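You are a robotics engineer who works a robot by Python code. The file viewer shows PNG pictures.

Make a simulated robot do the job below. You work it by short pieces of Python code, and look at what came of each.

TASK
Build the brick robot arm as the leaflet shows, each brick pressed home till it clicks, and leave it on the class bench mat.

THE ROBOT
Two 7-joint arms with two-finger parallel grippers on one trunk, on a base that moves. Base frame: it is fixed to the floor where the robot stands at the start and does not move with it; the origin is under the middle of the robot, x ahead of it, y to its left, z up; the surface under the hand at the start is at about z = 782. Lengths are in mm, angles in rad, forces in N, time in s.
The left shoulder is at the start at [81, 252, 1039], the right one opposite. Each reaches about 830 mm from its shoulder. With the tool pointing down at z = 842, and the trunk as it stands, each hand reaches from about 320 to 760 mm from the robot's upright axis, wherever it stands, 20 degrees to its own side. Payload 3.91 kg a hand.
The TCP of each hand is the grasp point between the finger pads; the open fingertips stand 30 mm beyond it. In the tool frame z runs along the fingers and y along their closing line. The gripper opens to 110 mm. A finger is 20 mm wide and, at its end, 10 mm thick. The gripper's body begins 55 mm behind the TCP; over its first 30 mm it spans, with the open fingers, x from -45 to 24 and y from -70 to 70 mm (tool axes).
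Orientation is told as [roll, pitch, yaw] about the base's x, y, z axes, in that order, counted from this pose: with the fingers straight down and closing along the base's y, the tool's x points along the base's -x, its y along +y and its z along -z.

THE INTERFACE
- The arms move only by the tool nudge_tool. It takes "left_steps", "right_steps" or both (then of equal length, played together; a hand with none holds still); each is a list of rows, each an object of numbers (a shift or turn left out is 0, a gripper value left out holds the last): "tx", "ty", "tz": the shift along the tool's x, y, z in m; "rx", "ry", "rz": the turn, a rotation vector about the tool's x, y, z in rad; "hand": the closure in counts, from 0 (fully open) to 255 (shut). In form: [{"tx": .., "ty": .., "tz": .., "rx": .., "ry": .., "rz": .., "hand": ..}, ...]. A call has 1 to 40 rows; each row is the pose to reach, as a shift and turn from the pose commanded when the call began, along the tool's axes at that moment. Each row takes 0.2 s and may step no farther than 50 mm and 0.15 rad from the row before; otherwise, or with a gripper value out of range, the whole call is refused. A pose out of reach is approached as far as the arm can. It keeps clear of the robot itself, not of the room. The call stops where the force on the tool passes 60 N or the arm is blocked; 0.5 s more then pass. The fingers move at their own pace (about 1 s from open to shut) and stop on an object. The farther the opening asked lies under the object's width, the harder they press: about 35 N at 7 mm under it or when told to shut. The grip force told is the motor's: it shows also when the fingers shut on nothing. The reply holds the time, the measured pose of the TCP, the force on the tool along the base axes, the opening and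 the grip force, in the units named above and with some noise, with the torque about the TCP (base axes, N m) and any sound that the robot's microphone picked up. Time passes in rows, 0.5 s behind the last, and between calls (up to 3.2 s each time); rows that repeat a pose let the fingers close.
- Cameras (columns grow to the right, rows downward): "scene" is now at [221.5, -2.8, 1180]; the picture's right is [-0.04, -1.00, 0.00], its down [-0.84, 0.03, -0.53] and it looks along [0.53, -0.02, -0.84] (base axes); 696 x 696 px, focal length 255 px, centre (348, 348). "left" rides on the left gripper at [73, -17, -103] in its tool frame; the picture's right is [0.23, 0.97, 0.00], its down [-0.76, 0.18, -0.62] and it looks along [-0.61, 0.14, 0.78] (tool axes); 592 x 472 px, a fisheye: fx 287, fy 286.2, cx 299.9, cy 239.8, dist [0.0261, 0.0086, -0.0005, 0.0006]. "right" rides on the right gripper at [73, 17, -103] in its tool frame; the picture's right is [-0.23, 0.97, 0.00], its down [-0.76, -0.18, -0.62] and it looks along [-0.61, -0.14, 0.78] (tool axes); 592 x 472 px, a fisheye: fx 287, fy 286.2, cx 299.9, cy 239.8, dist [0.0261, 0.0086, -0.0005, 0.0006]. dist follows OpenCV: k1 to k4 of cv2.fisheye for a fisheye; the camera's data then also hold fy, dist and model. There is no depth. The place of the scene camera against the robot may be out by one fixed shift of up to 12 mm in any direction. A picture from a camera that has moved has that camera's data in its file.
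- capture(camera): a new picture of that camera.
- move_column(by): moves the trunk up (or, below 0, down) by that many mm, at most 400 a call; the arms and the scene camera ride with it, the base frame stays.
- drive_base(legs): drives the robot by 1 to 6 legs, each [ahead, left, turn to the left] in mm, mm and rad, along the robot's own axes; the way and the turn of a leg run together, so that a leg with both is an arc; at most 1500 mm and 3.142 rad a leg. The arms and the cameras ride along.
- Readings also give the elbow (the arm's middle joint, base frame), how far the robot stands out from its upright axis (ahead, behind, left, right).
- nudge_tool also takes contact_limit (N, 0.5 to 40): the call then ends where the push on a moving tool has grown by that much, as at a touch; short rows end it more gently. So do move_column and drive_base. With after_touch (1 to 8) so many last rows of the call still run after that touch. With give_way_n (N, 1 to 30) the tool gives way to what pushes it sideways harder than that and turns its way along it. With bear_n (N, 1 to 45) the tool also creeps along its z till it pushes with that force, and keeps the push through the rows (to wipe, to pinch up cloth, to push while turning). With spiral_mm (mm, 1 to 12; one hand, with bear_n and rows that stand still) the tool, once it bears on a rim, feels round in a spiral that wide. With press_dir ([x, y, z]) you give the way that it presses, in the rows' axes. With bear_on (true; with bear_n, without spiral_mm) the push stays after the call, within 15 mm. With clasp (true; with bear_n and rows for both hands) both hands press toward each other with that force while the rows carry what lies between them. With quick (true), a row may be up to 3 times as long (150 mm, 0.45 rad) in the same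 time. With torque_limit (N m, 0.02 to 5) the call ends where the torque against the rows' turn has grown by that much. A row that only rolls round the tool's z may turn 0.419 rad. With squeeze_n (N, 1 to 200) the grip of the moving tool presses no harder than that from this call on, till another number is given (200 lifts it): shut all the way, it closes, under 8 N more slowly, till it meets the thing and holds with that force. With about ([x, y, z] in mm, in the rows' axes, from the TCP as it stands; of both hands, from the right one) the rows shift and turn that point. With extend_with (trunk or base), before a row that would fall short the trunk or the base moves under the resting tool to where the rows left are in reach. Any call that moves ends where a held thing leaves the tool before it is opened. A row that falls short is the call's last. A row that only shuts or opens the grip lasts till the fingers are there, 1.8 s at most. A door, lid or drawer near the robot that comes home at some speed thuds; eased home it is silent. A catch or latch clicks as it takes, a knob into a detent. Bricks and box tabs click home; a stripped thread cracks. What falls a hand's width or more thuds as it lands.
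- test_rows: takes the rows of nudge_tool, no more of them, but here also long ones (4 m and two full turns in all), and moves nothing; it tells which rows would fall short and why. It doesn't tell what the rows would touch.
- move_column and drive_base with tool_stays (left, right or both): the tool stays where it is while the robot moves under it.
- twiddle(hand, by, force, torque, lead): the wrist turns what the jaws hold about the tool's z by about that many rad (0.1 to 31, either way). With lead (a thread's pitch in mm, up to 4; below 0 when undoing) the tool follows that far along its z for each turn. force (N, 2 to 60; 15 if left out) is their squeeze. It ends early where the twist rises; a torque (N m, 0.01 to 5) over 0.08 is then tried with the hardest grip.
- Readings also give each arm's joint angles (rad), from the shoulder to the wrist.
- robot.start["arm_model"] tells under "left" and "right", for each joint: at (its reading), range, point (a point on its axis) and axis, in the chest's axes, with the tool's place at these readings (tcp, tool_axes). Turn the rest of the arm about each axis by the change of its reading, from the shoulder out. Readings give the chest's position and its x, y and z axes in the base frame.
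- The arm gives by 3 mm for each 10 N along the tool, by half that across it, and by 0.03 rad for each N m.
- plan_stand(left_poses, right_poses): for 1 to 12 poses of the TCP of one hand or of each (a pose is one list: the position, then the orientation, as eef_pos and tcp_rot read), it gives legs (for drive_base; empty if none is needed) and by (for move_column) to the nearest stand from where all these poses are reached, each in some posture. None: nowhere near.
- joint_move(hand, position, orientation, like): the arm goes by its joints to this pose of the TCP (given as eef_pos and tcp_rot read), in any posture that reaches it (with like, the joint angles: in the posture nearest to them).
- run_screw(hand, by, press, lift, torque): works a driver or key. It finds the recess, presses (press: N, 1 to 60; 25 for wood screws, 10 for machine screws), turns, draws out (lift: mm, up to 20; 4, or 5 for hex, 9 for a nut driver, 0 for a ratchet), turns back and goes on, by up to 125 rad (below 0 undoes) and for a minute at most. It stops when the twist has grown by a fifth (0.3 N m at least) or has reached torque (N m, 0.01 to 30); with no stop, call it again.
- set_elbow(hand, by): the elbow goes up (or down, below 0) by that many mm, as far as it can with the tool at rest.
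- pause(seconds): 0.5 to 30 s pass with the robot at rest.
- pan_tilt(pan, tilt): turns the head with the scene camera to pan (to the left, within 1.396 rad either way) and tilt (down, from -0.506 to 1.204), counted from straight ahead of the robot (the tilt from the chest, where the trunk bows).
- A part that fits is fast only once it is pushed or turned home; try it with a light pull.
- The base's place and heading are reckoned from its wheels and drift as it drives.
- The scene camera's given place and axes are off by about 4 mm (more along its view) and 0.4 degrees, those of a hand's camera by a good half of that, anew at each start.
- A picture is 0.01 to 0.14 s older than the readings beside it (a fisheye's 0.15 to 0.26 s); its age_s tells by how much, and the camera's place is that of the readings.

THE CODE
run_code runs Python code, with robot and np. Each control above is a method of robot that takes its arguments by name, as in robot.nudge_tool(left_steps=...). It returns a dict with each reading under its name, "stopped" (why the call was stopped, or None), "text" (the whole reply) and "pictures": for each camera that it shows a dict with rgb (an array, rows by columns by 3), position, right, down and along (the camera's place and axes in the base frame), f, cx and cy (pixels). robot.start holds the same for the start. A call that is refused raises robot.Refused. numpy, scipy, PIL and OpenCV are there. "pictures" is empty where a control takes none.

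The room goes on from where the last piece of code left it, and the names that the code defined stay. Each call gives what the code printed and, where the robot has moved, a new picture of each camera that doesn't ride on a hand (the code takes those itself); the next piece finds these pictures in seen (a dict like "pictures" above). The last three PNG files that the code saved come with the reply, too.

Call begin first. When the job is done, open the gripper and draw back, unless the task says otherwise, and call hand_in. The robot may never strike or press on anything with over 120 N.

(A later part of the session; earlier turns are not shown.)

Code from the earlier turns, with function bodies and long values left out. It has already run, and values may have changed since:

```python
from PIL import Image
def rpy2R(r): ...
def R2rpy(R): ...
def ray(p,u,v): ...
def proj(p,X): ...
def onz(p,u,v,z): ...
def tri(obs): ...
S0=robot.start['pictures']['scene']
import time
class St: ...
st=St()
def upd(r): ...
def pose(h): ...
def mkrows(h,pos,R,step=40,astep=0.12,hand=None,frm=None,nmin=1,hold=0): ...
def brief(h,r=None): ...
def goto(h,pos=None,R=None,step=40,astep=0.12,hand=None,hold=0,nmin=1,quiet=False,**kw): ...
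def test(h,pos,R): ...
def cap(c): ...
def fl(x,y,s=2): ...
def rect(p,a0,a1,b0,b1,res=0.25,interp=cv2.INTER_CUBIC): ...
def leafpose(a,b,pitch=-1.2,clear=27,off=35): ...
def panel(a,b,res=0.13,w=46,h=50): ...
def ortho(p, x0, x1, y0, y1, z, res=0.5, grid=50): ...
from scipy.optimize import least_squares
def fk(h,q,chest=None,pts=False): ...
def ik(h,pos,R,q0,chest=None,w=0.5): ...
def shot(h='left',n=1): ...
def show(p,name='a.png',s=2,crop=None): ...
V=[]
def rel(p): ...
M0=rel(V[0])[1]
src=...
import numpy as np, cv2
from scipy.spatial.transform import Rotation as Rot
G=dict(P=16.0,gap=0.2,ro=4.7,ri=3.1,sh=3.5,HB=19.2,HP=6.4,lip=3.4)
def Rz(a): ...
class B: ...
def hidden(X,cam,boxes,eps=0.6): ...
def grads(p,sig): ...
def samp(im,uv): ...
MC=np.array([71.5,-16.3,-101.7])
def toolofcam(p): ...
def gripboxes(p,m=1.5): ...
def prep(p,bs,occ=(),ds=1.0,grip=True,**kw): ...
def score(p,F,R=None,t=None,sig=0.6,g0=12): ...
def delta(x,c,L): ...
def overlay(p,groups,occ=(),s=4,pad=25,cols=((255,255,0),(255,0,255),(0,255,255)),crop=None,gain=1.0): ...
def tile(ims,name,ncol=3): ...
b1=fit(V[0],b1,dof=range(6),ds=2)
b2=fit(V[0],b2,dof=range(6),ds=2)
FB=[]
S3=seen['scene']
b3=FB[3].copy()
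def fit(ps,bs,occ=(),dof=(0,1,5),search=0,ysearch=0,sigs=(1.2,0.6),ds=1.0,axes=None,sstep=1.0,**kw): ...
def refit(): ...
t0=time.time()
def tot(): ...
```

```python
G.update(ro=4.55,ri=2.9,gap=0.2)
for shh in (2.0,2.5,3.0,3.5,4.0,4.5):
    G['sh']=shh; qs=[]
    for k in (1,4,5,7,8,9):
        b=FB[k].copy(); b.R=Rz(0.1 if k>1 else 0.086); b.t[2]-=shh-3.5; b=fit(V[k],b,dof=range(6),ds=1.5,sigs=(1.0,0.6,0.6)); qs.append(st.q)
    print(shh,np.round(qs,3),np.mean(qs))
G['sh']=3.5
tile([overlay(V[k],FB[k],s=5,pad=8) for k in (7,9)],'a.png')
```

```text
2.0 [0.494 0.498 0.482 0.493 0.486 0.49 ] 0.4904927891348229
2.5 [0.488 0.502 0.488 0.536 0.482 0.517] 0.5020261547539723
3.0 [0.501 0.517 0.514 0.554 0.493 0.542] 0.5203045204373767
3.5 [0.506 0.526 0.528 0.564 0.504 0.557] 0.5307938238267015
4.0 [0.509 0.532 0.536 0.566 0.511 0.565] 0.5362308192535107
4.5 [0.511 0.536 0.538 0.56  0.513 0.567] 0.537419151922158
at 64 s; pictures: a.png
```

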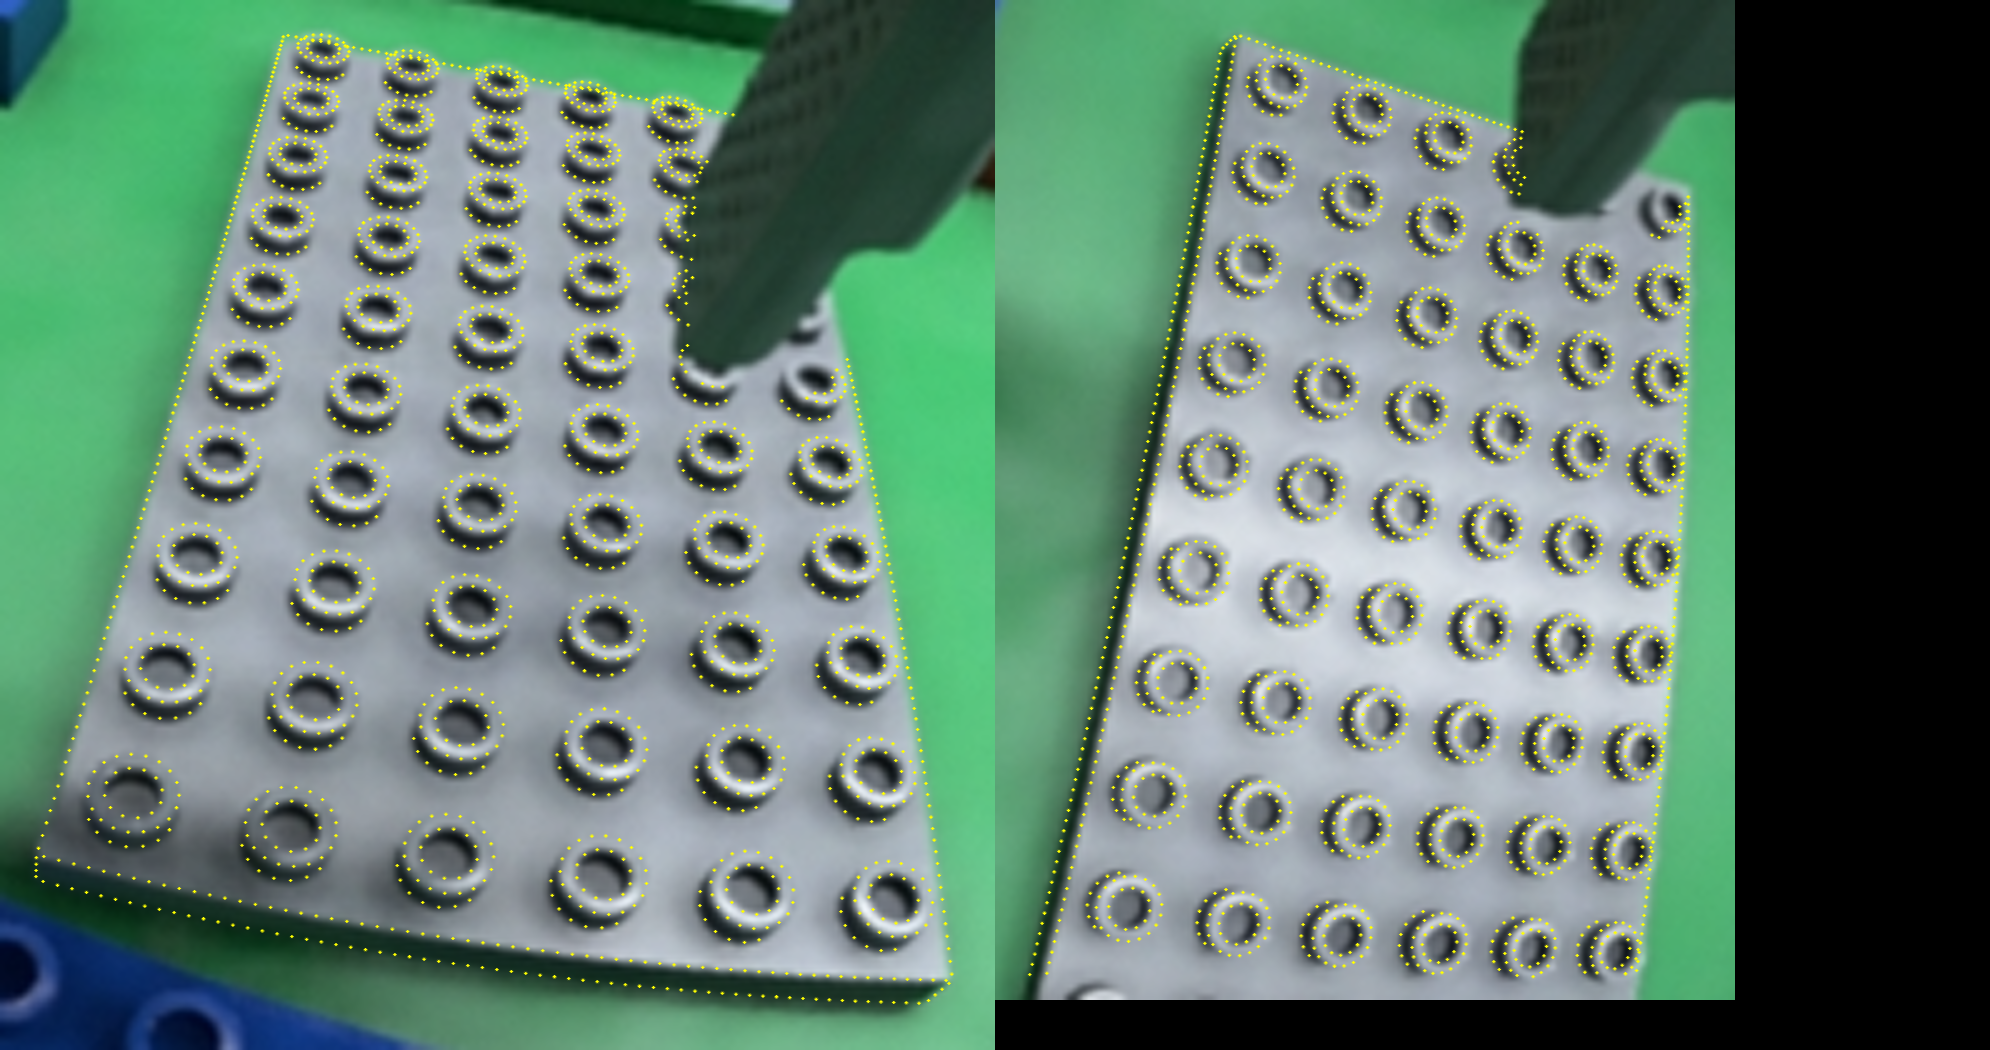

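```python
src=src.replace("(G['ro'],h+G['sh'],np.pi,0.5)","(G['ro'],h+G['sh'],1.5,0.6)")
Gs=dict(G); exec(src); G.update(Gs); G['sh']=4.4
FB=[B(10,6,'p',b.t,b.R) for b in FB]
def fit(ps,bs,occ=(),dof=(0,1,5),search=0,ysearch=0,sigs=(1.2,0.6),ds=1.0,axes=None,sstep=1.0,**kw):
    if isinstance(ps,dict): ps=[ps]
    single=not isinstance(bs,(list,tuple)); bs=[bs] if single else list(bs)
    A=np.eye(3) if axes is None else axes; dof=list(dof); n=len(dof)
    def full(y):
        x=np.zeros(6); x[dof]=y; return np.r_[A@x[:3],A@x[3:]]
    def centre():
        c=np.mean([b.t+b.R[:,2]*b.h for b in bs],0); L=max(12,max(np.linalg.norm(b.half) for b in bs)*0.6); return c,L
    if search:
        c,L=centre(); Fs=[prep(p,bs,occ,2.5,**kw) for p in ps]; best=(-1,None)
        g=np.arange(-search,search+.01,sstep)
        na=int(ysearch*L/sstep)
        for a in np.arange(-na,na+1)*sstep:
            for x in g:
                for y in g:
                    v=np.r_[A@np.array([x,y,0]),A@np.array([0,0,a])]; R,t=delta(v,c,L)
                    s=sum(score(p,F,R,t,1.0) for p,F in zip(ps,Fs))
                    if s>best[0]: best=(s,(R,t))
        bs=[b.moved(*best[1]) for b in bs]
    for sig in sigs:
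        c,L=centre(); Fs=[prep(p,bs,occ,ds,**kw) for p in ps]
        Hs=np.zeros((n,n)); sw=1e-9
        for p,(X,T,W) in zip(ps,Fs):
            if len(X)==0: continue
            uv=proj(p,X); d=proj(p,X+0.2*T)-uv; d/=np.linalg.norm(d,axis=1,keepdims=True)+1e-9; J=[]
            for k in range(n):
                R,t=delta(full(np.eye(n)[k]*0.1),c,L); e=(proj(p,X@R.T+t)-uv)/0.1
                J.append(-e[:,0]*d[:,1]+e[:,1]*d[:,0])
            J=np.array(J); Hs+=(J*W)@J.T; sw+=W.sum()
        ev,U=np.linalg.eigh(Hs/sw+1e-4*np.eye(n)); Wh=U/np.sqrt(ev)
        f=lambda y:-sum(score(p,F,*delta(full(Wh@y),c,L),sig) for p,F in zip(ps,Fs))/sw
        hh=0.12
        jac=lambda y:np.array([(f(y+hh*e)-f(y-hh*e))/(2*hh) for e in np.eye(n)])
        y=np.zeros(n); f0=f(y); g=jac(y); Hi=np.eye(n)*6*sig
        for it in range(30):
            s=-Hi@g; ns=np.linalg.norm(s)
            if ns>0.6*sig: s*=0.6*sig/ns
            for k in (1,0.4,0.12):
                f1=f(y+k*s)
                if f1<f0: break
            else: break
            s=k*s; y=y+s; f0=f1
            if np.linalg.norm(s)<0.004: break
            g1=jac(y); dg=g1-g; g=g1
            if dg@s>1e-9:
                r=1/(dg@s); E=np.eye(n)-r*np.outer(s,dg); Hi=E@Hi@E.T+r*np.outer(s,s)
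            else: Hi=Hi*2
        R,t=delta(full(Wh@y),c,L); bs=[b.moved(R,t) for b in bs]
    st.q=-f0; st.n=sum(len(F[0]) for F in Fs)
    return bs[0] if single else bs
def refit(pr=True):
    for k,p in enumerate(V):
        b=FB[k].copy(); b.R=Rz(b.yaw); b=fit(p,b,dof=range(6),ds=1.5,sigs=(1.0,0.6)); FB[k]=b
        if pr: print(b.t.round(2),(Rot.from_matrix(b.R).as_euler('xyz')*1000).round(1),round(st.q,3),st.n)
for b in FB: b.t[2]-=0.8
refit(False)
for key,vals in dict(ro=np.arange(4.3,5.0,0.1),ri=np.arange(2.6,3.3,0.1),gap=np.arange(-0.2,0.7,0.1),sh=np.arange(4.0,4.9,0.1)).items():
    o=G[key]; sc=[]
    for v in vals: G[key]=v; sc.append(tot())
    G[key]=float(vals[np.argmax(sc)]); print(key,G[key],np.round(sc,3))
refit()
# plate thickness
for hp in np.arange(4,7.6,0.4):
    s=0
    for k in (4,5,7,9):
        b=FB[k].copy(); top=b.t+b.R[:,2]*6.4; G['HP']=hp; b.t=top-b.R[:,2]*hp
        F=prep(V[k],[b],ds=1,ws=0,we=0,wb=1); s+=score(V[k],F)/F[2].sum(); G['HP']=6.4
    print(round(hp,1),round(s/4,3),end='; ')
```

```text
ro 4.499999999999999 [0.55  0.555 0.558 0.557 0.555 0.552 0.546 0.539]
ri 2.9000000000000004 [0.551 0.556 0.558 0.558 0.554 0.547 0.536]
gap 0.10000000000000003 [0.553 0.556 0.557 0.558 0.558 0.558 0.556 0.554 0.552]
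sh 4.399999999999999 [0.551 0.554 0.556 0.558 0.558 0.558 0.557 0.555 0.553 0.55 ]
[550.2  293.89 782.29] [ 1.4  6.7 86.6] 0.471 1861
[551.44 291.27 780.12] [ 1.2 -2.  86.1] 0.564 1923
[535.69 266.9  780.77] [ -0.    1.9 105.3] 0.543 1762
[537.61 264.92 780.05] [  0.4   0.6 103.3] 0.531 1958
[540.93 265.22 780.91] [-3.9 -2.2 96. ] 0.592 1868
[540.43 263.98 780.54] [-0.5 -3.2 99.8] 0.592 1791
[539.4  267.23 782.27] [  7.3  15.7 107. ] 0.466 1835
[541.38 266.41 781.08] [  0.4  -7.3 100.1] 0.632 1820
[538.57 270.12 782.34] [  1.2  -5.1 100.6] 0.564 2025
[539.43 264.21 781.04] [-2.6 -2.6 99.7] 0.631 1734
4.0 0.316; 4.4 0.378; 4.8 0.42; 5.2 0.448; 5.6 0.468; 6.0 0.48; 6.4 0.483; 6.8 0.478; 7.2 0.466;
at 64 s; pictures: none, as the robot has not moved
```

```python
def camR(p): return np.array([p['right'],p['down'],p['along']]).T
def incam(p,b): 
    C=camR(p); return C.T@(b.t-p['position']),C.T@b.R
def handeye(views,fbs,src_,grp):
    ng=max(grp)+1
    def res(x,pr=False):
        mc=x[:3]; Mm=Rot.from_rotvec(x[3:6]).as_matrix()@M0.T; out=[]
        for p,b,g in zip(views,fbs,grp):
            t,R=src_(p); tc,Rc=incam(p,b)
            tw=t+R@(mc+Mm@tc); Rw=R@Mm@Rc
            y=x[7+3*g:10+3*g]
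            e=np.r_[tw-np.array([y[0],y[1],x[6]]),Rot.from_matrix(Rw@Rz(y[2]).T).as_rotvec()*150]
            if pr: print(e[:3].round(2),(e[3:]/0.15).round(1))
            out.append(e)
        return np.concatenate(out)
    x0=np.r_[MC,0,0,0,781]
    for g in range(ng): b=fbs[grp.index(g)]; x0=np.r_[x0,b.t[:2],b.yaw]
    s=least_squares(res,x0); print(s.x.round(4)); res(s.x,True); return s.x
grp=[0,0]+[1]*8
print('tcp'); x1=handeye(V,FB,lambda p:p['tcp'],grp)
print('cam'); x2=handeye(V,FB,toolofcam,grp)
```

```text
tcp
[ 7.317820e+01 -1.924860e+01 -1.085345e+02 -7.000000e-04 -2.200000e-03
  6.400000e-03  7.874453e+02  5.498596e+02  2.877791e+02  8.050000e-02
  5.374162e+02  2.629624e+02  9.680000e-02]
[ 0.05  1.6  -0.04] [ 0.3  4.7 -0.3]
[-0.05 -1.6  -0.36] [ 0.3 -1.3  0.3]
[-0.53  0.3   0.54] [-3.3  1.1  1.3]
[ 0.1  -0.59 -0.01] [0.9 1.  2.1]
[-1.08 -0.1  -0.07] [-4.6 -2.  -6.6]
[-0.22 -0.24  0.34] [-1.4  0.4 -1.7]
[ 0.3  -0.81 -0.01] [ 2.8 15.4  5.3]
[-0.07  0.8  -0.98] [ 2.4 -5.4  1. ]
[1.5  0.5  0.35] [-0.9 -3.5 -0.9]
[0.   0.14 0.25] [-3.5 -5.7 -0.5]
cam
[ 7.211370e+01 -1.791400e+01 -1.098388e+02  1.200000e-03  1.000000e-04
  4.800000e-03  7.890873e+02  5.511426e+02  2.902656e+02  8.170000e-02
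  5.383360e+02  2.646714e+02  9.670000e-02]
[0.12 1.17 1.21] [-1.2  7.   0.4]
[-0.12 -1.17 -0.82] [ 0.1 -1.9 -0.4]
[-1.49  0.55 -0.17] [-1.   1.1  3.8]
[ 1.27  0.05 -0.96] [ 0.3 -0.5  1.8]
[ 0.52 -0.64 -0.05] [-4.4 -1.7 -5.5]
[-0.37 -0.3  -0.43] [-0.3 -2.1 -1.7]
[0.55 0.31 1.28] [ 4.6 16.3  5.4]
[-0.68 -0.85 -0.83] [ 1.9 -7.  -1.5]
[0.12 0.98 0.37] [ 0.3 -3.6 -0.7]
[ 0.07 -0.09  0.4 ] [-3.3 -4.3 -1.7]
at 64 s; pictures: none, as the robot has not moved
```

```python
def toolcam(p,mc,Mm):
    q=dict(p); q['position']=np.array(mc); q['right'],q['down'],q['along']=Mm.T; return q
avg=V[8]['rgb']
ims=[]
for x in (np.r_[73,-17,-103,0,0,0],x1[:6]):
    Mm=Rot.from_rotvec(x[3:6]).as_matrix()@M0.T
    q=toolcam(V[0],x[:3],Mm)
    for sgn,p in ((1,V[6]),(-1,V[8])):
        pts=[]
        for xx in (-10,10):
            pts+=[[xx,sgn*55,z] for z in np.arange(-30,30.1,1.5)]
        pts+=[[xx,sgn*55,30] for xx in np.arange(-10,10.1,1)]+[[10,sgn*y,30] for y in np.arange(55,65.1,1)]
        uv=proj(q,np.array(pts,float)); c=proj(q,np.array([0,sgn*57,12.])).astype(int)
        x0,y0=c[0]-55,c[1]-55; s=7
        im=cv2.resize((255*(p['rgb'][y0:y0+110,x0:x0+110]/255.)**0.6).astype(np.uint8),None,fx=s,fy=s,interpolation=cv2.INTER_CUBIC)
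        for u,v in uv: cv2.circle(im,(int((u-x0+.5)*s),int((v-y0+.5)*s)),2,(255,0,0),-1)
        ims.append(im[::-1,::-1])
tile(ims,'a.png',2)
```

```text
at 64 s; pictures: a.png
```

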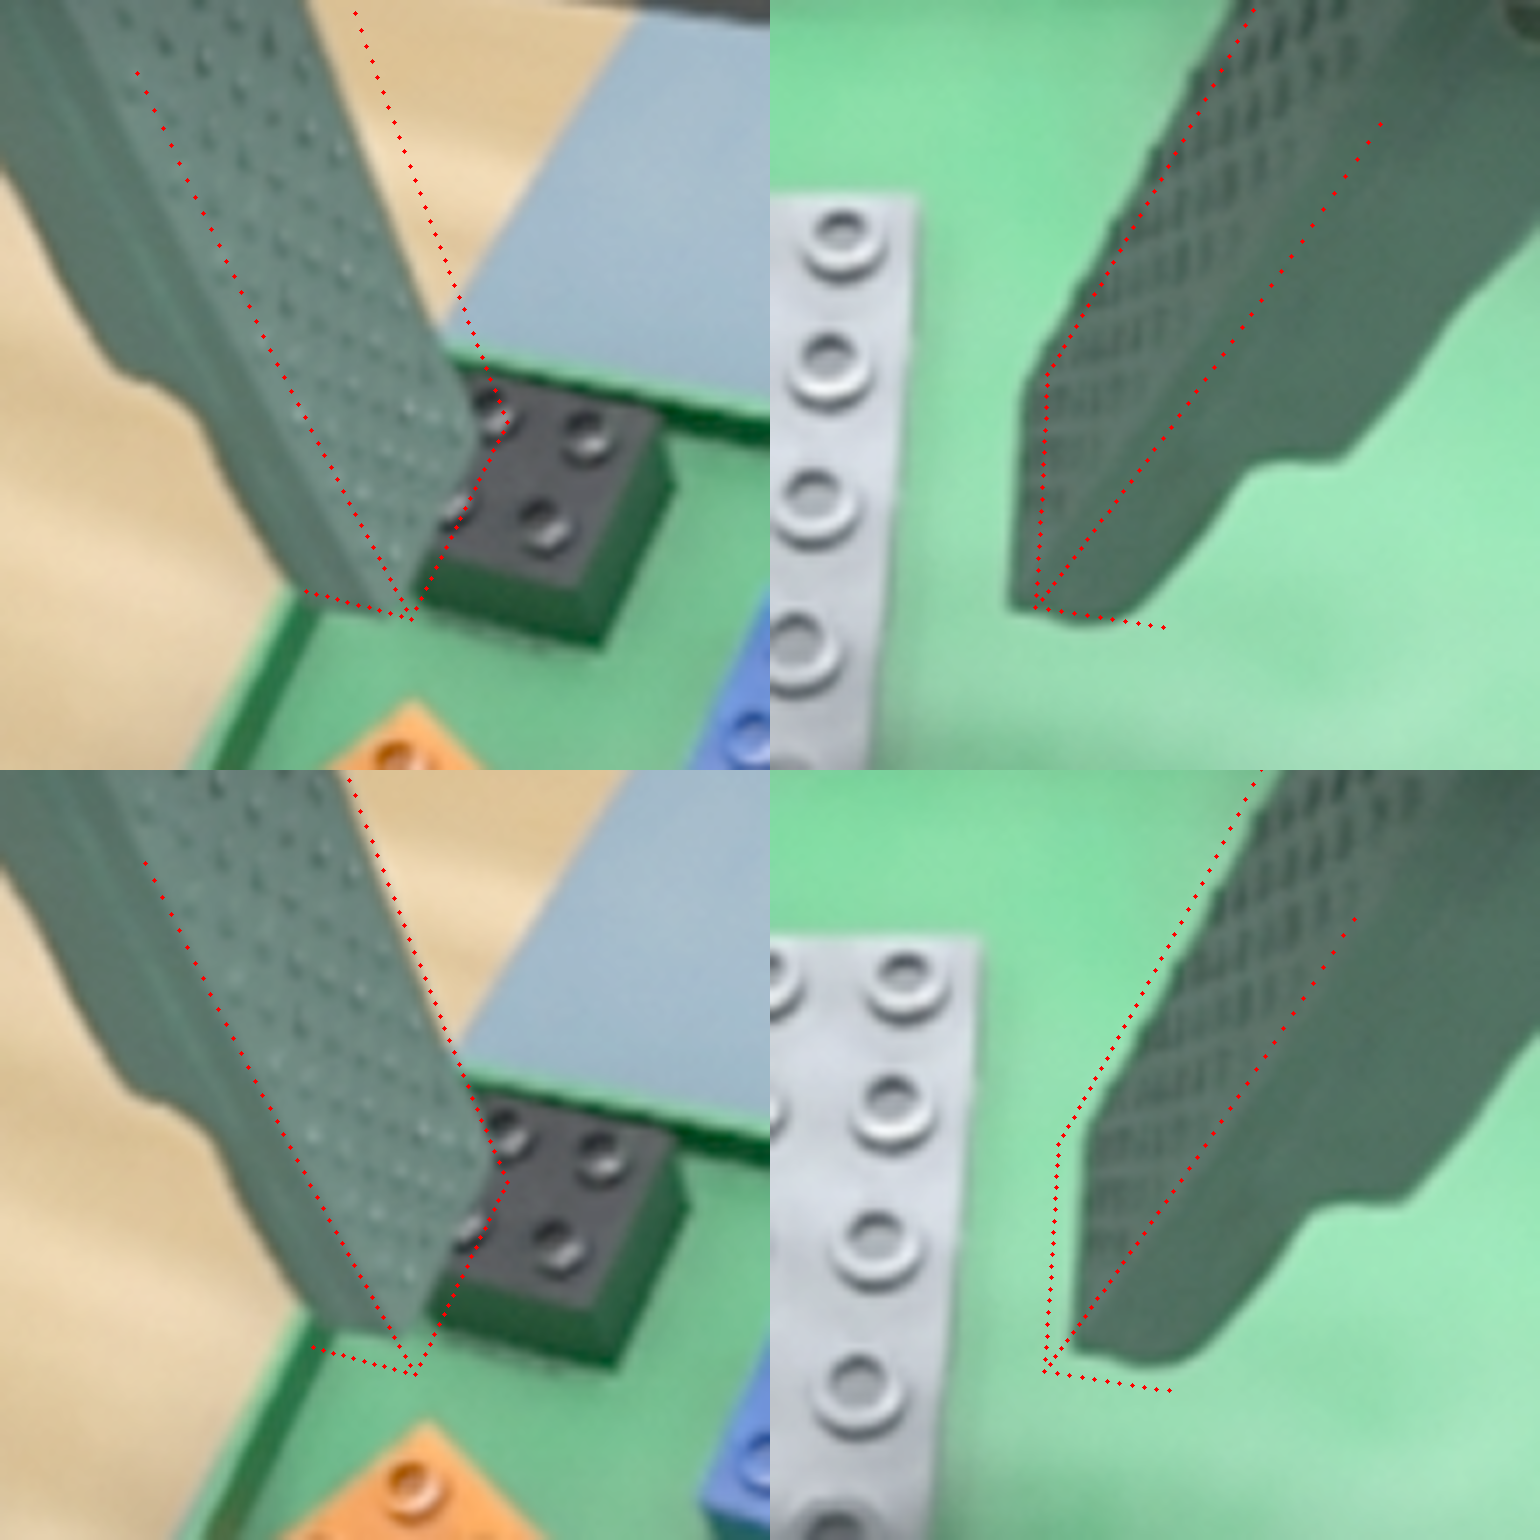

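```python
q=toolcam(V[0],[73,-17,-103],M0.T); obs=[]
for sgn,pts in ((1,[(10,405,610),(-10,478,440)]),(-1,[(10,238,608),(-10,252,385)])):
    c=proj(q,np.array([0,sgn*57,12.])).astype(int)
    for xx,a,b in pts: obs.append(([xx,sgn*55,30],[c[0]-55+(770-a)/7-.5,c[1]-55+(770-b)/7-.5]))
MmC=Rot.from_rotvec(x1[3:6]).as_matrix()@M0.T
s=least_squares(lambda x:np.concatenate([proj(toolcam(V[0],x,MmC),np.array(X,float))-uv for X,uv in obs]),[73,-17,-103]); print(s.x,s.fun.round(1))
MC=s.x.copy(); MM=MmC.T.copy()
LOG=[]
def upd(r):
    if 'left_eef_pos' in r:
        d=dict(st.r); d.update(r); st.r=d; LOG.append(r['text'])
        for l in r['text'].split('\n'):
            k=l.split(':')[0]
            if not (k.startswith(('left_','right_','left joints','right joints')) or k in ('clock','trunk travel left (down, up)','robot x, y, heading','stands out','chest position','chest axes','head pan, tilt')): print('   >>',l)
    return r
def shot(h='left'):
    p=dict(cap(h)); p['h']=h; p['w']=st.r[h+'_width']; p['tcp']=pose(h); p['raw']=(p['position'],camR(p))
    if h=='left':
        t,R=p['tcp']; p['position']=t+R@MC; p['right'],p['down'],p['along']=(R@MM.T).T
    return p
goto('left',[570,165,870],rpy2R([0,0,0.1]),hand=150,hold=3)
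p=shot(); show(p)
```

```text
[  73.2824542   -18.48659441 -104.1019118 ] [ 1.4 -2.5 -1.6  1.1 -0.   0.1  0.3  1.3]
left t 65.9 pos [568.5 164.4 868.3] rot [0.004 0.    0.102] F [-0.1, 0.4, -0.3] M [0.02, 0.0, 0.0] w 45.8 g 0.1 stop None
at 66 s; pictures: scene, a.png
```

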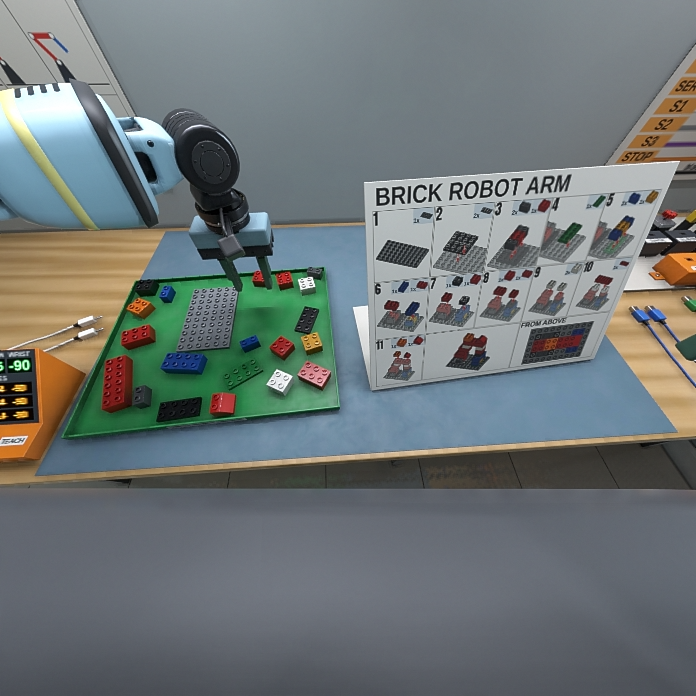

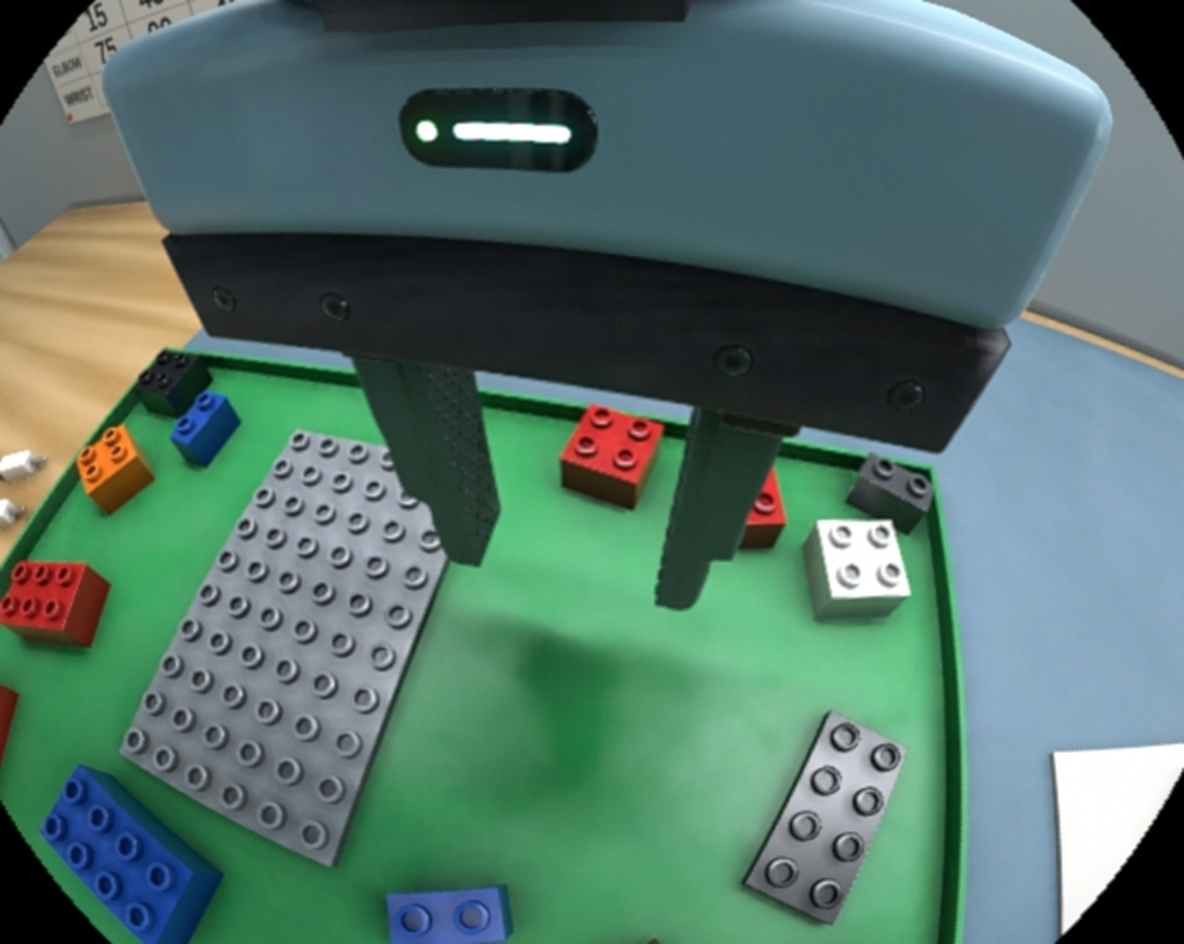

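```python
BP=B(10,6,'p',[537.4,263,783],Rz(0.097))
BP=fit(p,BP,search=3,ds=1.5,sigs=(1.0,)); b=fit(p,BP,dof=range(6),ds=1.5,sigs=(1.0,0.6)); print(b.t,st.q)
def rel_move(h,d,n=1,hold=0,rv=(0,0,0),hand=None,quiet=False,**kw):
    """shift d and turn rv given in base axes, from the commanded pose"""
    _,R=pose(h); dt=R.T@np.array(d,float); rt=R.T@np.array(rv,float); rows=[]
    for i in range(1,n+1):
        s=i/n; row=dict(tx=dt[0]*s/1e3,ty=dt[1]*s/1e3,tz=dt[2]*s/1e3,rx=rt[0]*s,ry=rt[1]*s,rz=rt[2]*s); row={k:float(v) for k,v in row.items()}
        if hand is not None: row['hand']=hand
        rows.append(row)
    rows+=[dict(rows[-1]) for _ in range(hold)]
    r=upd(robot.nudge_tool(**{h+'_steps':rows},**kw))
    if not quiet or r['stopped']: brief(h,r)
    return r
def look(b):
    p=shot(); bb=fit(p,b,search=0,dof=range(6),ds=1.5,sigs=(1.6,1.0,0.6))
    t,R=p['tcp']; loc=bb.R.T@(t-bb.t); print('    plate',bb.t.round(2),(Rot.from_matrix(bb.R).as_euler('xyz')*1000).round(1),'tcp in plate',loc.round(2),round(st.q,2),'rawcam',(p['raw'][0]-p['position']).round(1))
    return bb
goto('left',[570,165,825],rpy2R([0,0,0.1]),hold=1); b=look(b)
r=rel_move('left',[0,0,-20],n=20,contact_limit=2); b=look(b)
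r=upd(robot.pause(seconds=1)); print(r['left_mean force'] if 'left_mean force' in r else r['text']); b=look(b)
rel_move('left',[0,0,6],hold=1); b=look(b)
for d in ([1,0,0],[1,0,0],[-1,0,0],[-0.4,0,0],[0,0.5,0],[0,0.5,0],[0,-1,0],[0,0,3],[0,0,-3]):
    print(d); rel_move('left',d,hold=1); b=look(b)
```

```text
[537.39925749 263.00075927 782.80712935] 0.6126504605128476
left t 67.0 pos [572.  165.7 823.5] rot [0.002 0.    0.102] F [0.1, 0.4, -1.2] M [0.01, -0.04, 0.01] w 45.8 g 0.1 stop None
    plate [537.47 263.55 781.68] [ 1.2 -4.6 97.8] tcp in plate [  24.99 -100.71   41.82] 0.65 rawcam [ 1.2  3.2 -0.8]
   >> stopped in row 12 (left hand): the force on the tool changed by as much as was asked; the commanded pose now lies on the row's line, as far along as the tool got
left t 69.9 pos [571.4 166.2 815.4] rot [0.002 0.    0.102] F [0.5, -1.2, -0.3] M [-0.04, -0.03, -0.01] w 45.8 g 0.2 stop stopped in row 12 (left hand): the force on the tool changed by as much as was asked; the commanded pose now lies on the row's line, as far along as the tool got
    plate [537.46 263.67 780.72] [ 1.000e-01 -1.000e+00  1.027e+02] tcp in plate [  23.81 -100.43   34.67] 0.38 rawcam [ 2.6  2.4 -2.1]
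[-0.06, 0.08, 0.23]
    plate [537.52 263.58 780.65] [ -0.6  -1.2 102.2] tcp in plate [  23.9  -100.46   34.67] 0.38 rawcam [ 2.6  2.5 -2.1]
left t 71.4 pos [571.6 167.5 821.1] rot [0.002 0.    0.102] F [0.0, -0.3, 0.3] M [0.04, -0.02, 0.01] w 45.8 g 0.1 stop None
    plate [537.26 263.49 782.22] [-18.6  15.1  98.9] tcp in plate [ 24.1  -99.63  37.41] 0.37 rawcam [ 1.8  1.7 -2.2]
[1, 0, 0]
left t 71.9 pos [573.2 166.5 820.8] rot [0.002 0.    0.102] F [-0.1, -0.8, -0.6] M [0.0, 0.0, 0.01] w 45.8 g 0.0 stop None
    plate [539.5  264.47 782.56] [ 0.5 -3.  98.3] tcp in plate [  24.04 -100.79   38.22] 0.63 rawcam [ 1.1  2.5 -0.8]
[1, 0, 0]
left t 72.4 pos [573.  166.4 820.7] rot [0.002 0.    0.102] F [-1.1, 0.4, 0.0] M [0.0, -0.01, 0.0] w 45.8 g 0.0 stop None
    plate [538.26 264.49 782.39] [ 0.7 -3.6 98.1] tcp in plate [  25.1  -100.99   38.29] 0.63 rawcam [ 1.2  2.6 -0.8]
[-1, 0, 0]
left t 72.9 pos [573.  166.5 820.7] rot [0.002 0.    0.102] F [-0.1, -0.8, 0.3] M [-0.01, 0.06, 0.0] w 45.8 g 0.0 stop None
    plate [538.29 264.54 782.45] [ 0.5 -3.6 98.1] tcp in plate [  25.07 -100.95   38.21] 0.63 rawcam [ 1.2  2.5 -0.8]
[-0.4, 0, 0]
left t 73.4 pos [573.  165.  820.7] rot [0.002 0.    0.102] F [-0.9, 0.1, 0.1] M [0.02, 0.0, 0.0] w 45.8 g 0.0 stop None
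    plate [538.29 263.01 782.43] [ 0.6 -3.6 98. ] tcp in plate [  25.09 -100.91   38.24] 0.63 rawcam [-0.8  2.1  0.3]
[0, 0.5, 0]
left t 73.9 pos [571.5 166.2 822.4] rot [0.002 0.    0.102] F [-0.1, 0.5, 0.4] M [0.0, 0.0, 0.0] w 45.8 g 0.0 stop None
    plate [537.65 264.11 780.71] [ -0.3  -2.9 100.2] tcp in plate [  24.01 -100.82   41.6 ] 0.38 rawcam [ 1.5  2.9 -2.5]
[0, 0.5, 0]
left t 74.7 pos [572.1 165.6 820.2] rot [0.002 0.    0.102] F [0.1, -0.5, -0.1] M [-0.02, -0.01, 0.0] w 45.8 g 0.1 stop None
    plate [537.34 263.5  781.88] [ 0.5 -3.7 98.1] tcp in plate [  25.15 -100.81   38.28] 0.63 rawcam [1.5 3.3 0.2]
[0, -1, 0]
left t 75.2 pos [572.1 165.7 820.3] rot [0.002 0.    0.102] F [0.0, -0.1, 0.5] M [-0.01, -0.01, -0.04] w 45.8 g 0.0 stop None
    plate [537.73 263.55 781.38] [ 1.1 -3.6 98. ] tcp in plate [  24.77 -100.7    38.95] 0.63 rawcam [1.5 3.2 0.3]
[0, 0, 3]
left t 75.7 pos [571.5 165.5 822.9] rot [0.002 0.    0.102] F [-0.8, 0.4, 0.3] M [-0.01, 0.01, 0.01] w 45.8 g 0.0 stop None
    plate [537.16 263.8  782.66] [ 0.8 -3.7 97.3] tcp in plate [  24.78 -101.14   40.23] 0.64 rawcam [ 1.5  2.6 -0.4]
[0, 0, -3]
left t 76.4 pos [572.1 166.5 821.1] rot [0.002 0.    0.102] F [-0.3, -0.1, -0.1] M [0.02, 0.0, -0.06] w 45.8 g 0.1 stop None
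    plate [538.72 264.22 782.26] [ 0.3 -3.3 98.3] tcp in plate [  23.75 -100.51   38.79] 0.64 rawcam [ 1.7  3.  -0.3]
at 76 s; pictures: scene
```

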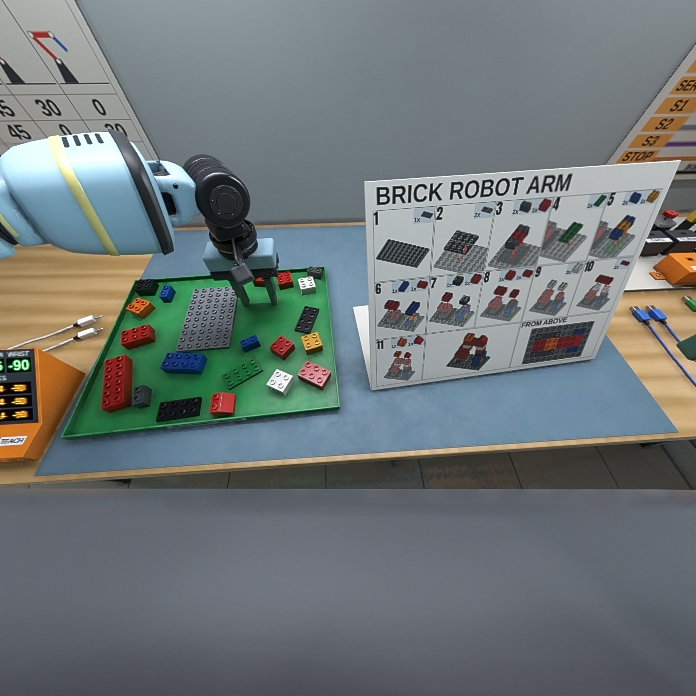

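```python
def rfit(p,bs,occ=(),rng3=3.0,dof=range(6),ds=1.5,zr=None,**kw):
    """grid search over x,y,z shifts, then local fit"""
    single=not isinstance(bs,(list,tuple)); L=[bs] if single else list(bs)
    F=prep(p,L,occ,3.0,**kw); c=np.mean([b.t for b in L],0); v=c-p['position']; v/=np.linalg.norm(v)
    e1=np.cross(v,[0,0,1.]); e1/=np.linalg.norm(e1); e2=np.cross(v,e1)
    g=np.arange(-rng3,rng3+.01,0.75); best=(-1,None); I=np.eye(3)
    for dz in (zr if zr is not None else (0,)):
      for a in g:
        for b_ in g:
            t=a*e1+b_*e2+dz*v; s=score(p,F,I,t,0.8)
            if s>best[0]: best=(s,t)
    L=[b.moved(I,best[1]) for b in L]
    L=fit(p,L,occ,dof=dof,ds=ds,sigs=(1.0,0.6),**kw)
    return L[0] if single else L
def wait(s=0.6): return upd(robot.pause(seconds=s))
def look(b,w=0.6):
    if w: wait(w)
    p=shot(); bb=rfit(p,BP)
    t,R=p['tcp']; loc=bb.R.T@(t-bb.t); print('    read',t,(Rot.from_matrix(bb.R).as_euler('xyz')*1000).round(1),'tcp in plate',loc.round(2),round(st.q,2),'F',st.r.get('left_mean force'))
    return bb
b=look(b)
for d in ([1,0,0],[1,0,0],[1,0,0],[-1,0,0],[-1,0,0],[-0.4,0,0],[0,0.5,0],[0,0.5,0],[0,0.5,0],[0,0.5,0],[0,-1,0],[0,-1,0],[0,0,3],[0,0,-3],[0,0,-3],[0,0,-2],[0,0,-2],[0,0,-1],[0,0,-1]):
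    print(d,end=''); rel_move('left',Rz(0.097)@np.array(d),hold=1,quiet=True); b=look(b)
    if st.r['left_mean force'][2]>4: break
```

```text
read [572.  166.3 821. ] [ 0.7 -3.4 98. ] tcp in plate [  24.28 -100.61   38.86] 0.63 F [-0.17, 0.33, -0.51]
[1, 0, 0]    read [573.5 166.3 821.8] [ 0.7 -3.5 98.1] tcp in plate [  25.23 -100.85   38.81] 0.64 F [0.3, -0.25, -0.2]
[1, 0, 0]    read [573.9 166.1 821.4] [ 0.7 -3.6 98. ] tcp in plate [  26.2  -101.01   38.8 ] 0.63 F [-0.16, 0.2, -0.13]
[1, 0, 0]    read [574.4 166.2 821.2] [ 1.3 -3.6 97.8] tcp in plate [  27.17 -101.15   38.82] 0.63 F [0.2, 0.22, -0.04]
[-1, 0, 0]    read [573.2 165.5 820.1] [ 0.8 -3.5 97.7] tcp in plate [  26.21 -100.96   38.83] 0.63 F [-0.04, -0.05, -0.05]
[-1, 0, 0]    read [572.6 166.  821.8] [ 0.7 -3.2 97.8] tcp in plate [  25.27 -100.81   38.88] 0.64 F [0.2, -0.1, 0.15]
[-0.4, 0, 0]    read [572.9 166.4 821. ] [ 0.7 -3.6 97.8] tcp in plate [  24.59 -100.82   38.78] 0.63 F [-0.03, 0.17, 0.21]
[0, 0.5, 0]    read [572.9 166.4 821. ] [ 0.6 -3.4 98.1] tcp in plate [  24.52 -100.9    38.74] 0.64 F [0.32, 0.31, 0.2]
[0, 0.5, 0]    read [572.7 166.5 821.6] [ 0.5 -3.3 98. ] tcp in plate [ 24.64 -99.85  38.73] 0.63 F [0.08, 0.15, 0.27]
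[0, 0.5, 0]    read [572.7 166.5 821.6] [ 0.6 -3.3 98.1] tcp in plate [ 24.64 -99.92  38.76] 0.63 F [0.35, -0.28, 0.13]
[0, 0.5, 0]    read [572.  168.  821.3] [ 0.6 -3.6 97.9] tcp in plate [ 24.79 -98.89  38.74] 0.63 F [-0.22, -0.06, -0.1]
[0, -1, 0]    read [572.  167.3 821.4] [ 0.6 -3.4 98.1] tcp in plate [ 24.64 -99.9   38.71] 0.63 F [0.0, 0.09, -0.54]
[0, -1, 0]    read [573.7 165.8 820.7] [ 0.7 -3.2 98.4] tcp in plate [  25.48 -101.11   38.69] 0.64 F [-0.08, 0.1, -0.21]
[0, 0, 3]    read [573.5 167.1 825.2] [ 0.8 -3.1 97.9] tcp in plate [  25.55 -100.94   41.85] 0.64 F [0.14, -0.02, 0.31]
[0, 0, -3]    read [573.8 164.8 821.3] [ 0.6 -3.5 98.2] tcp in plate [  25.4  -102.1    38.62] 0.64 F [-0.39, 0.51, 0.06]
[0, 0, -3]    read [573.3 164.6 819.1] [ 0.3 -3.2 98.4] tcp in plate [  25.38 -102.01   35.61] 0.64 F [-0.27, 0.43, -0.2]
[0, 0, -2]    read [573.  164.4 816.7] [ 0.7 -3.1 98.6] tcp in plate [  25.35 -102.14   33.72] 0.64 F [0.04, -0.02, -0.01]
[0, 0, -2]    read [574.1 163.8 814.7] [ 2.3 -2.6 98.4] tcp in plate [  25.29 -102.1    32.47] 0.64 F [-0.45, 0.43, 2.09]
[0, 0, -1]    read [574.1 163.8 814.7] [ 2.  -1.8 97.1] tcp in plate [  25.29 -102.08   32.39] 0.64 F [-0.29, 0.98, 4.76]
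at 97 s; pictures: scene
```

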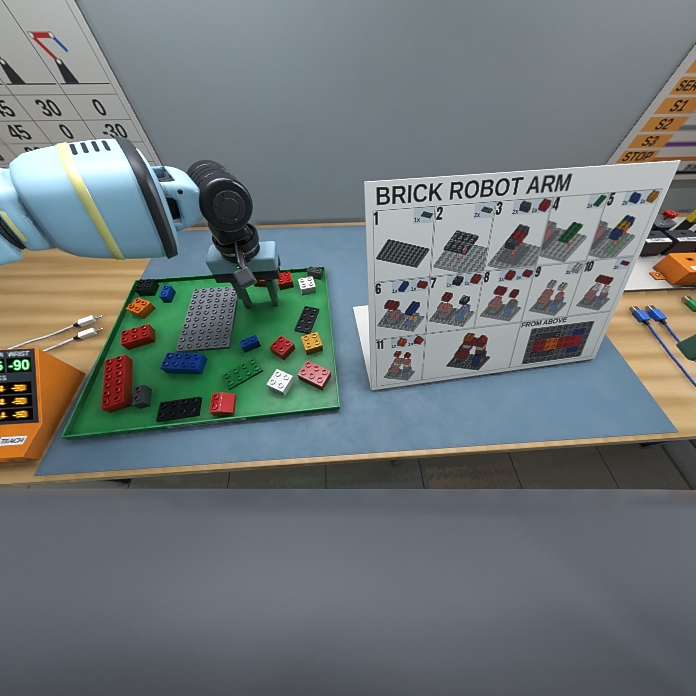

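```python
MC=np.array([73.3,-18.9,-106.6]); ZT=784.7; BP.t[2]=ZT
rel_move('left',[0,0,80],n=3)
goto('left',[650,270,930],rpy2R([0,-0.3,0.1]),hand=0,hold=3); wait()
p=shot(); V.append(p)
Image.fromarray(ortho(p,600,920,-20,540,782,0.5)).save('a.png')
print(st.r['left_elbow'],st.r['left_joint angles'],st.r['chest position'])
for P in ([700,270,815],[720,270,815],[745,270,815],[720,270,990]):
    print(P,robot.test_rows(left_steps=mkrows('left',P,rpy2R([0,0,0.1])))['text'])
```

```text
left t 98.0 pos [573.  166.3 894.9] rot [0.003 0.    0.101] F [0.3, 0.7, 0.7] M [0.0, 0.03, 0.0] w 45.7 g 0.0 stop None
left t 99.4 pos [652.3 271.4 929.8] rot [-0.004 -0.298  0.099] F [-0.2, 0.2, -0.2] M [-0.01, -0.02, 0.0] w 110.0 g 0.0 stop None
[339.7, 436.9, 1113.8] [2.388, 0.691, -1.792, 1.388, 1.555, -1.332, 0.81] [51.1, -1.6, 1063.7]
[700, 270, 815] every row is in reach
[720, 270, 815] left hand would fall short: row 4 (row 4: the arm is stretched; short by 9.0 mm and 0.017 rad; the last pose is in reach with the trunk moved by -50.0 mm; with extend_with the robot looks for a place from which the rows are in reach)
[745, 270, 815] left hand would fall short: row 4 (row 4: the arm is stretched; short by 32.0 mm and 0.07 rad; the last pose is in reach with the trunk moved by -200.0 mm; with extend_with the robot looks for a place from which the rows are in reach)
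[720, 270, 990] left hand would fall short: row 3 (row 3: the arm is stretched; short by 13.0 mm and 0.035 rad; no clear posture reaches the last pose from here; it does with the base 100.0 mm ahead and 0.0 to the left; it does with the tool turned by [0.052, -0.524, 0.0] rad about the base axes; with extend_with the robot looks for a place from which the rows are in reach)
at 100 s; pictures: scene, a.png
```

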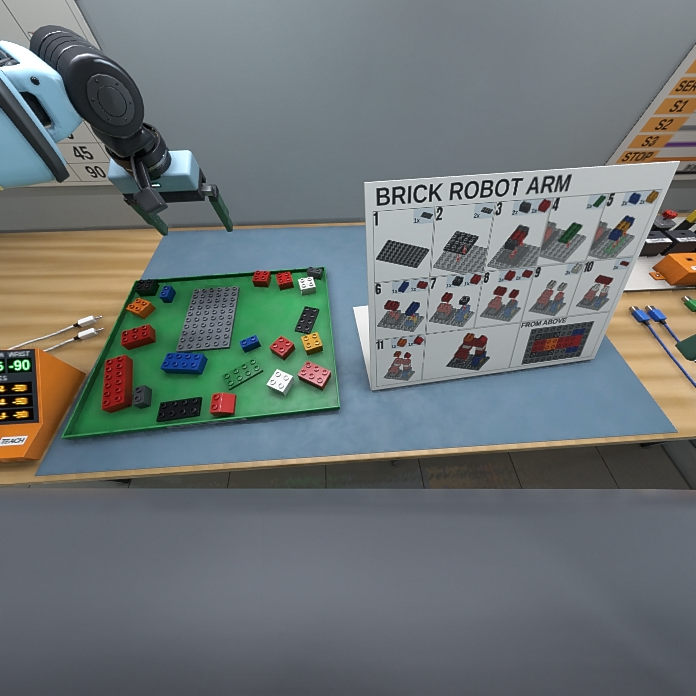

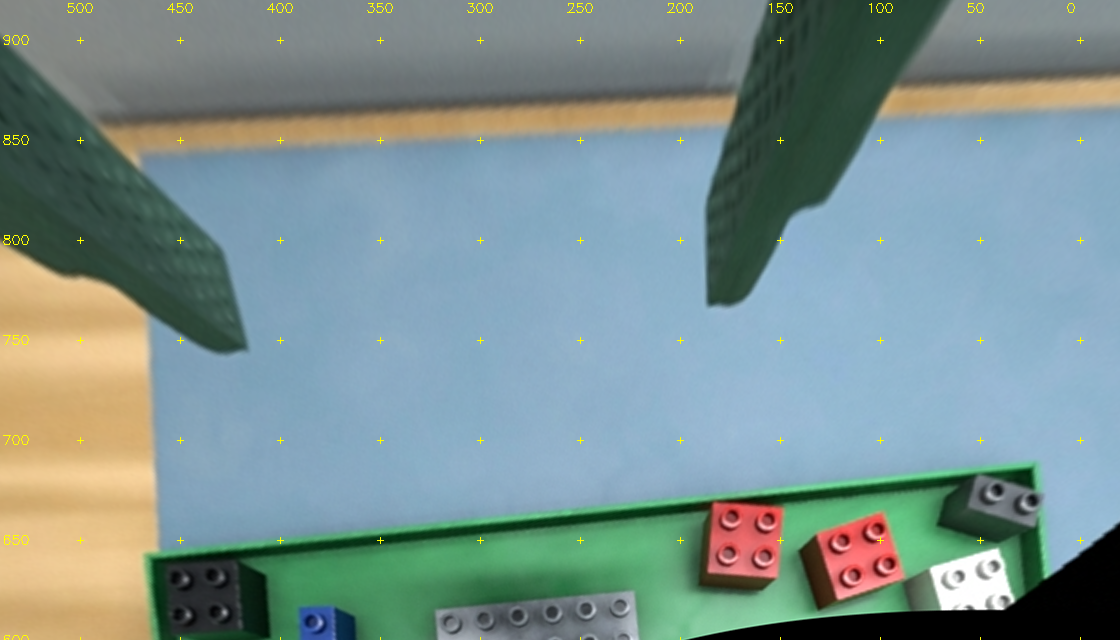

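```python
for P,rp in [([200,-480,900],[0,0,0]),([120,-500,850],[0,0,1.57]),([120,-500,850],[0.3,0,1.57])]:
    print(robot.test_rows(right_steps=mkrows('right',P,rpy2R(rp)))['text'])
print(st.r['right_joint angles'])
```

```text
every row is in reach
right hand would fall short: row 5, 6, 7, 8, 9, 10, 11, 12, 13, 14 (row 5: joint 7 at its end (1 is at the shoulder); short by 18.0 mm and 0.105 rad; the last pose is in reach with the trunk moved by 50.0 mm; with extend_with the robot looks for a place from which the rows are in reach)
right hand would fall short: row 5, 6, 7, 8, 9, 10, 11, 12, 13, 14 (row 5: joint 7 at its end (1 is at the shoulder); short by 18.0 mm and 0.105 rad; another posture of the arm reaches the last pose; with extend_with the robot looks for a place from which the rows are in reach)
[2.073, 1.52, -1.026, 2.183, -1.286, 1.955, -2.429]
at 100 s; pictures: scene
```

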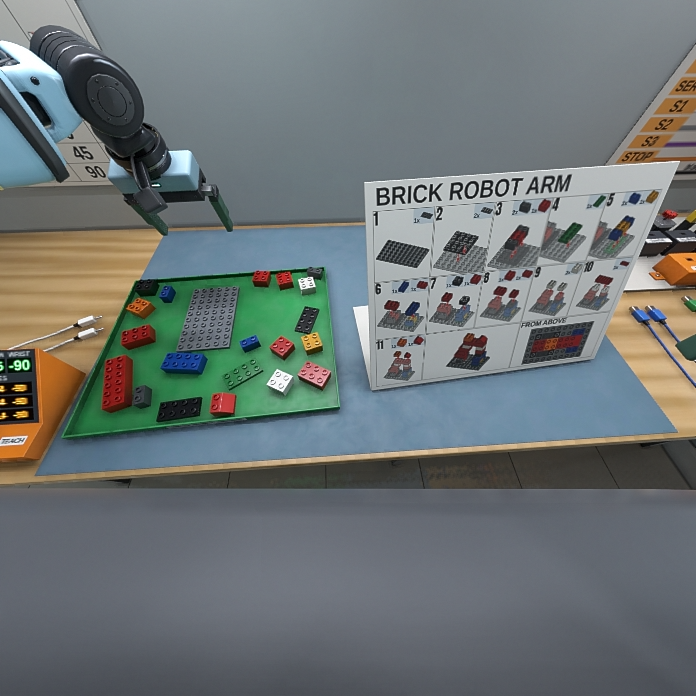

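```python
goto('right',[170,-540,960],rpy2R([0,0,0]))
q0=np.array(st.r['right_joint angles']); q0[4]+=np.pi; q0[5]*=-1; q0[6]+=np.pi-1.4
q,e=ik('right',np.array([150,-560,950.]),rpy2R([0,0,1.4]),q0,w=1); print(q.round(2),e)
try:
    r=upd(robot.joint_move(hand='right',position=[150,-560,950],orientation=[0,0,1.4],like=[float(x) for x in q])); brief('right')
    goto('right',[150,-560,820],rpy2R([0,0,1.4])); wait()
    p=shot('right'); show(p); RB=p
except robot.Refused as ex: print('refused',ex)
```

```text
>> right hand out of reach, approached as far as the arm can: row 6 (row 6: joint 6, 7 at its end (1 is at the shoulder); short by 7.0 mm and 0.0 rad)
right t 102.0 pos [ 173.8 -534.5  960.9] rot [ 0.001 -0.002 -0.002] F [-0.5, 0.4, -0.6] M [0.01, -0.04, 0.04] w 110.1 g 0.0 stop None
[ 2.37  2.28 -1.32  2.25  1.73 -1.99 -1.43] 0.0013554440012198655
right t 109.9 pos [ 151.2 -559.2  950.2] rot [-1.000e-03  0.000e+00  1.402e+00] F [0.8, 0.8, -0.5] M [0.0, 0.01, 0.0] w 110.1 g 0.1 stop None
right t 111.9 pos [ 149.2 -561.2  818.6] rot [ 0.    -0.002  1.404] F [0.1, -0.2, -0.6] M [0.01, 0.01, 0.0] w 110.1 g 0.0 stop None
at 113 s; pictures: scene, a.png
```

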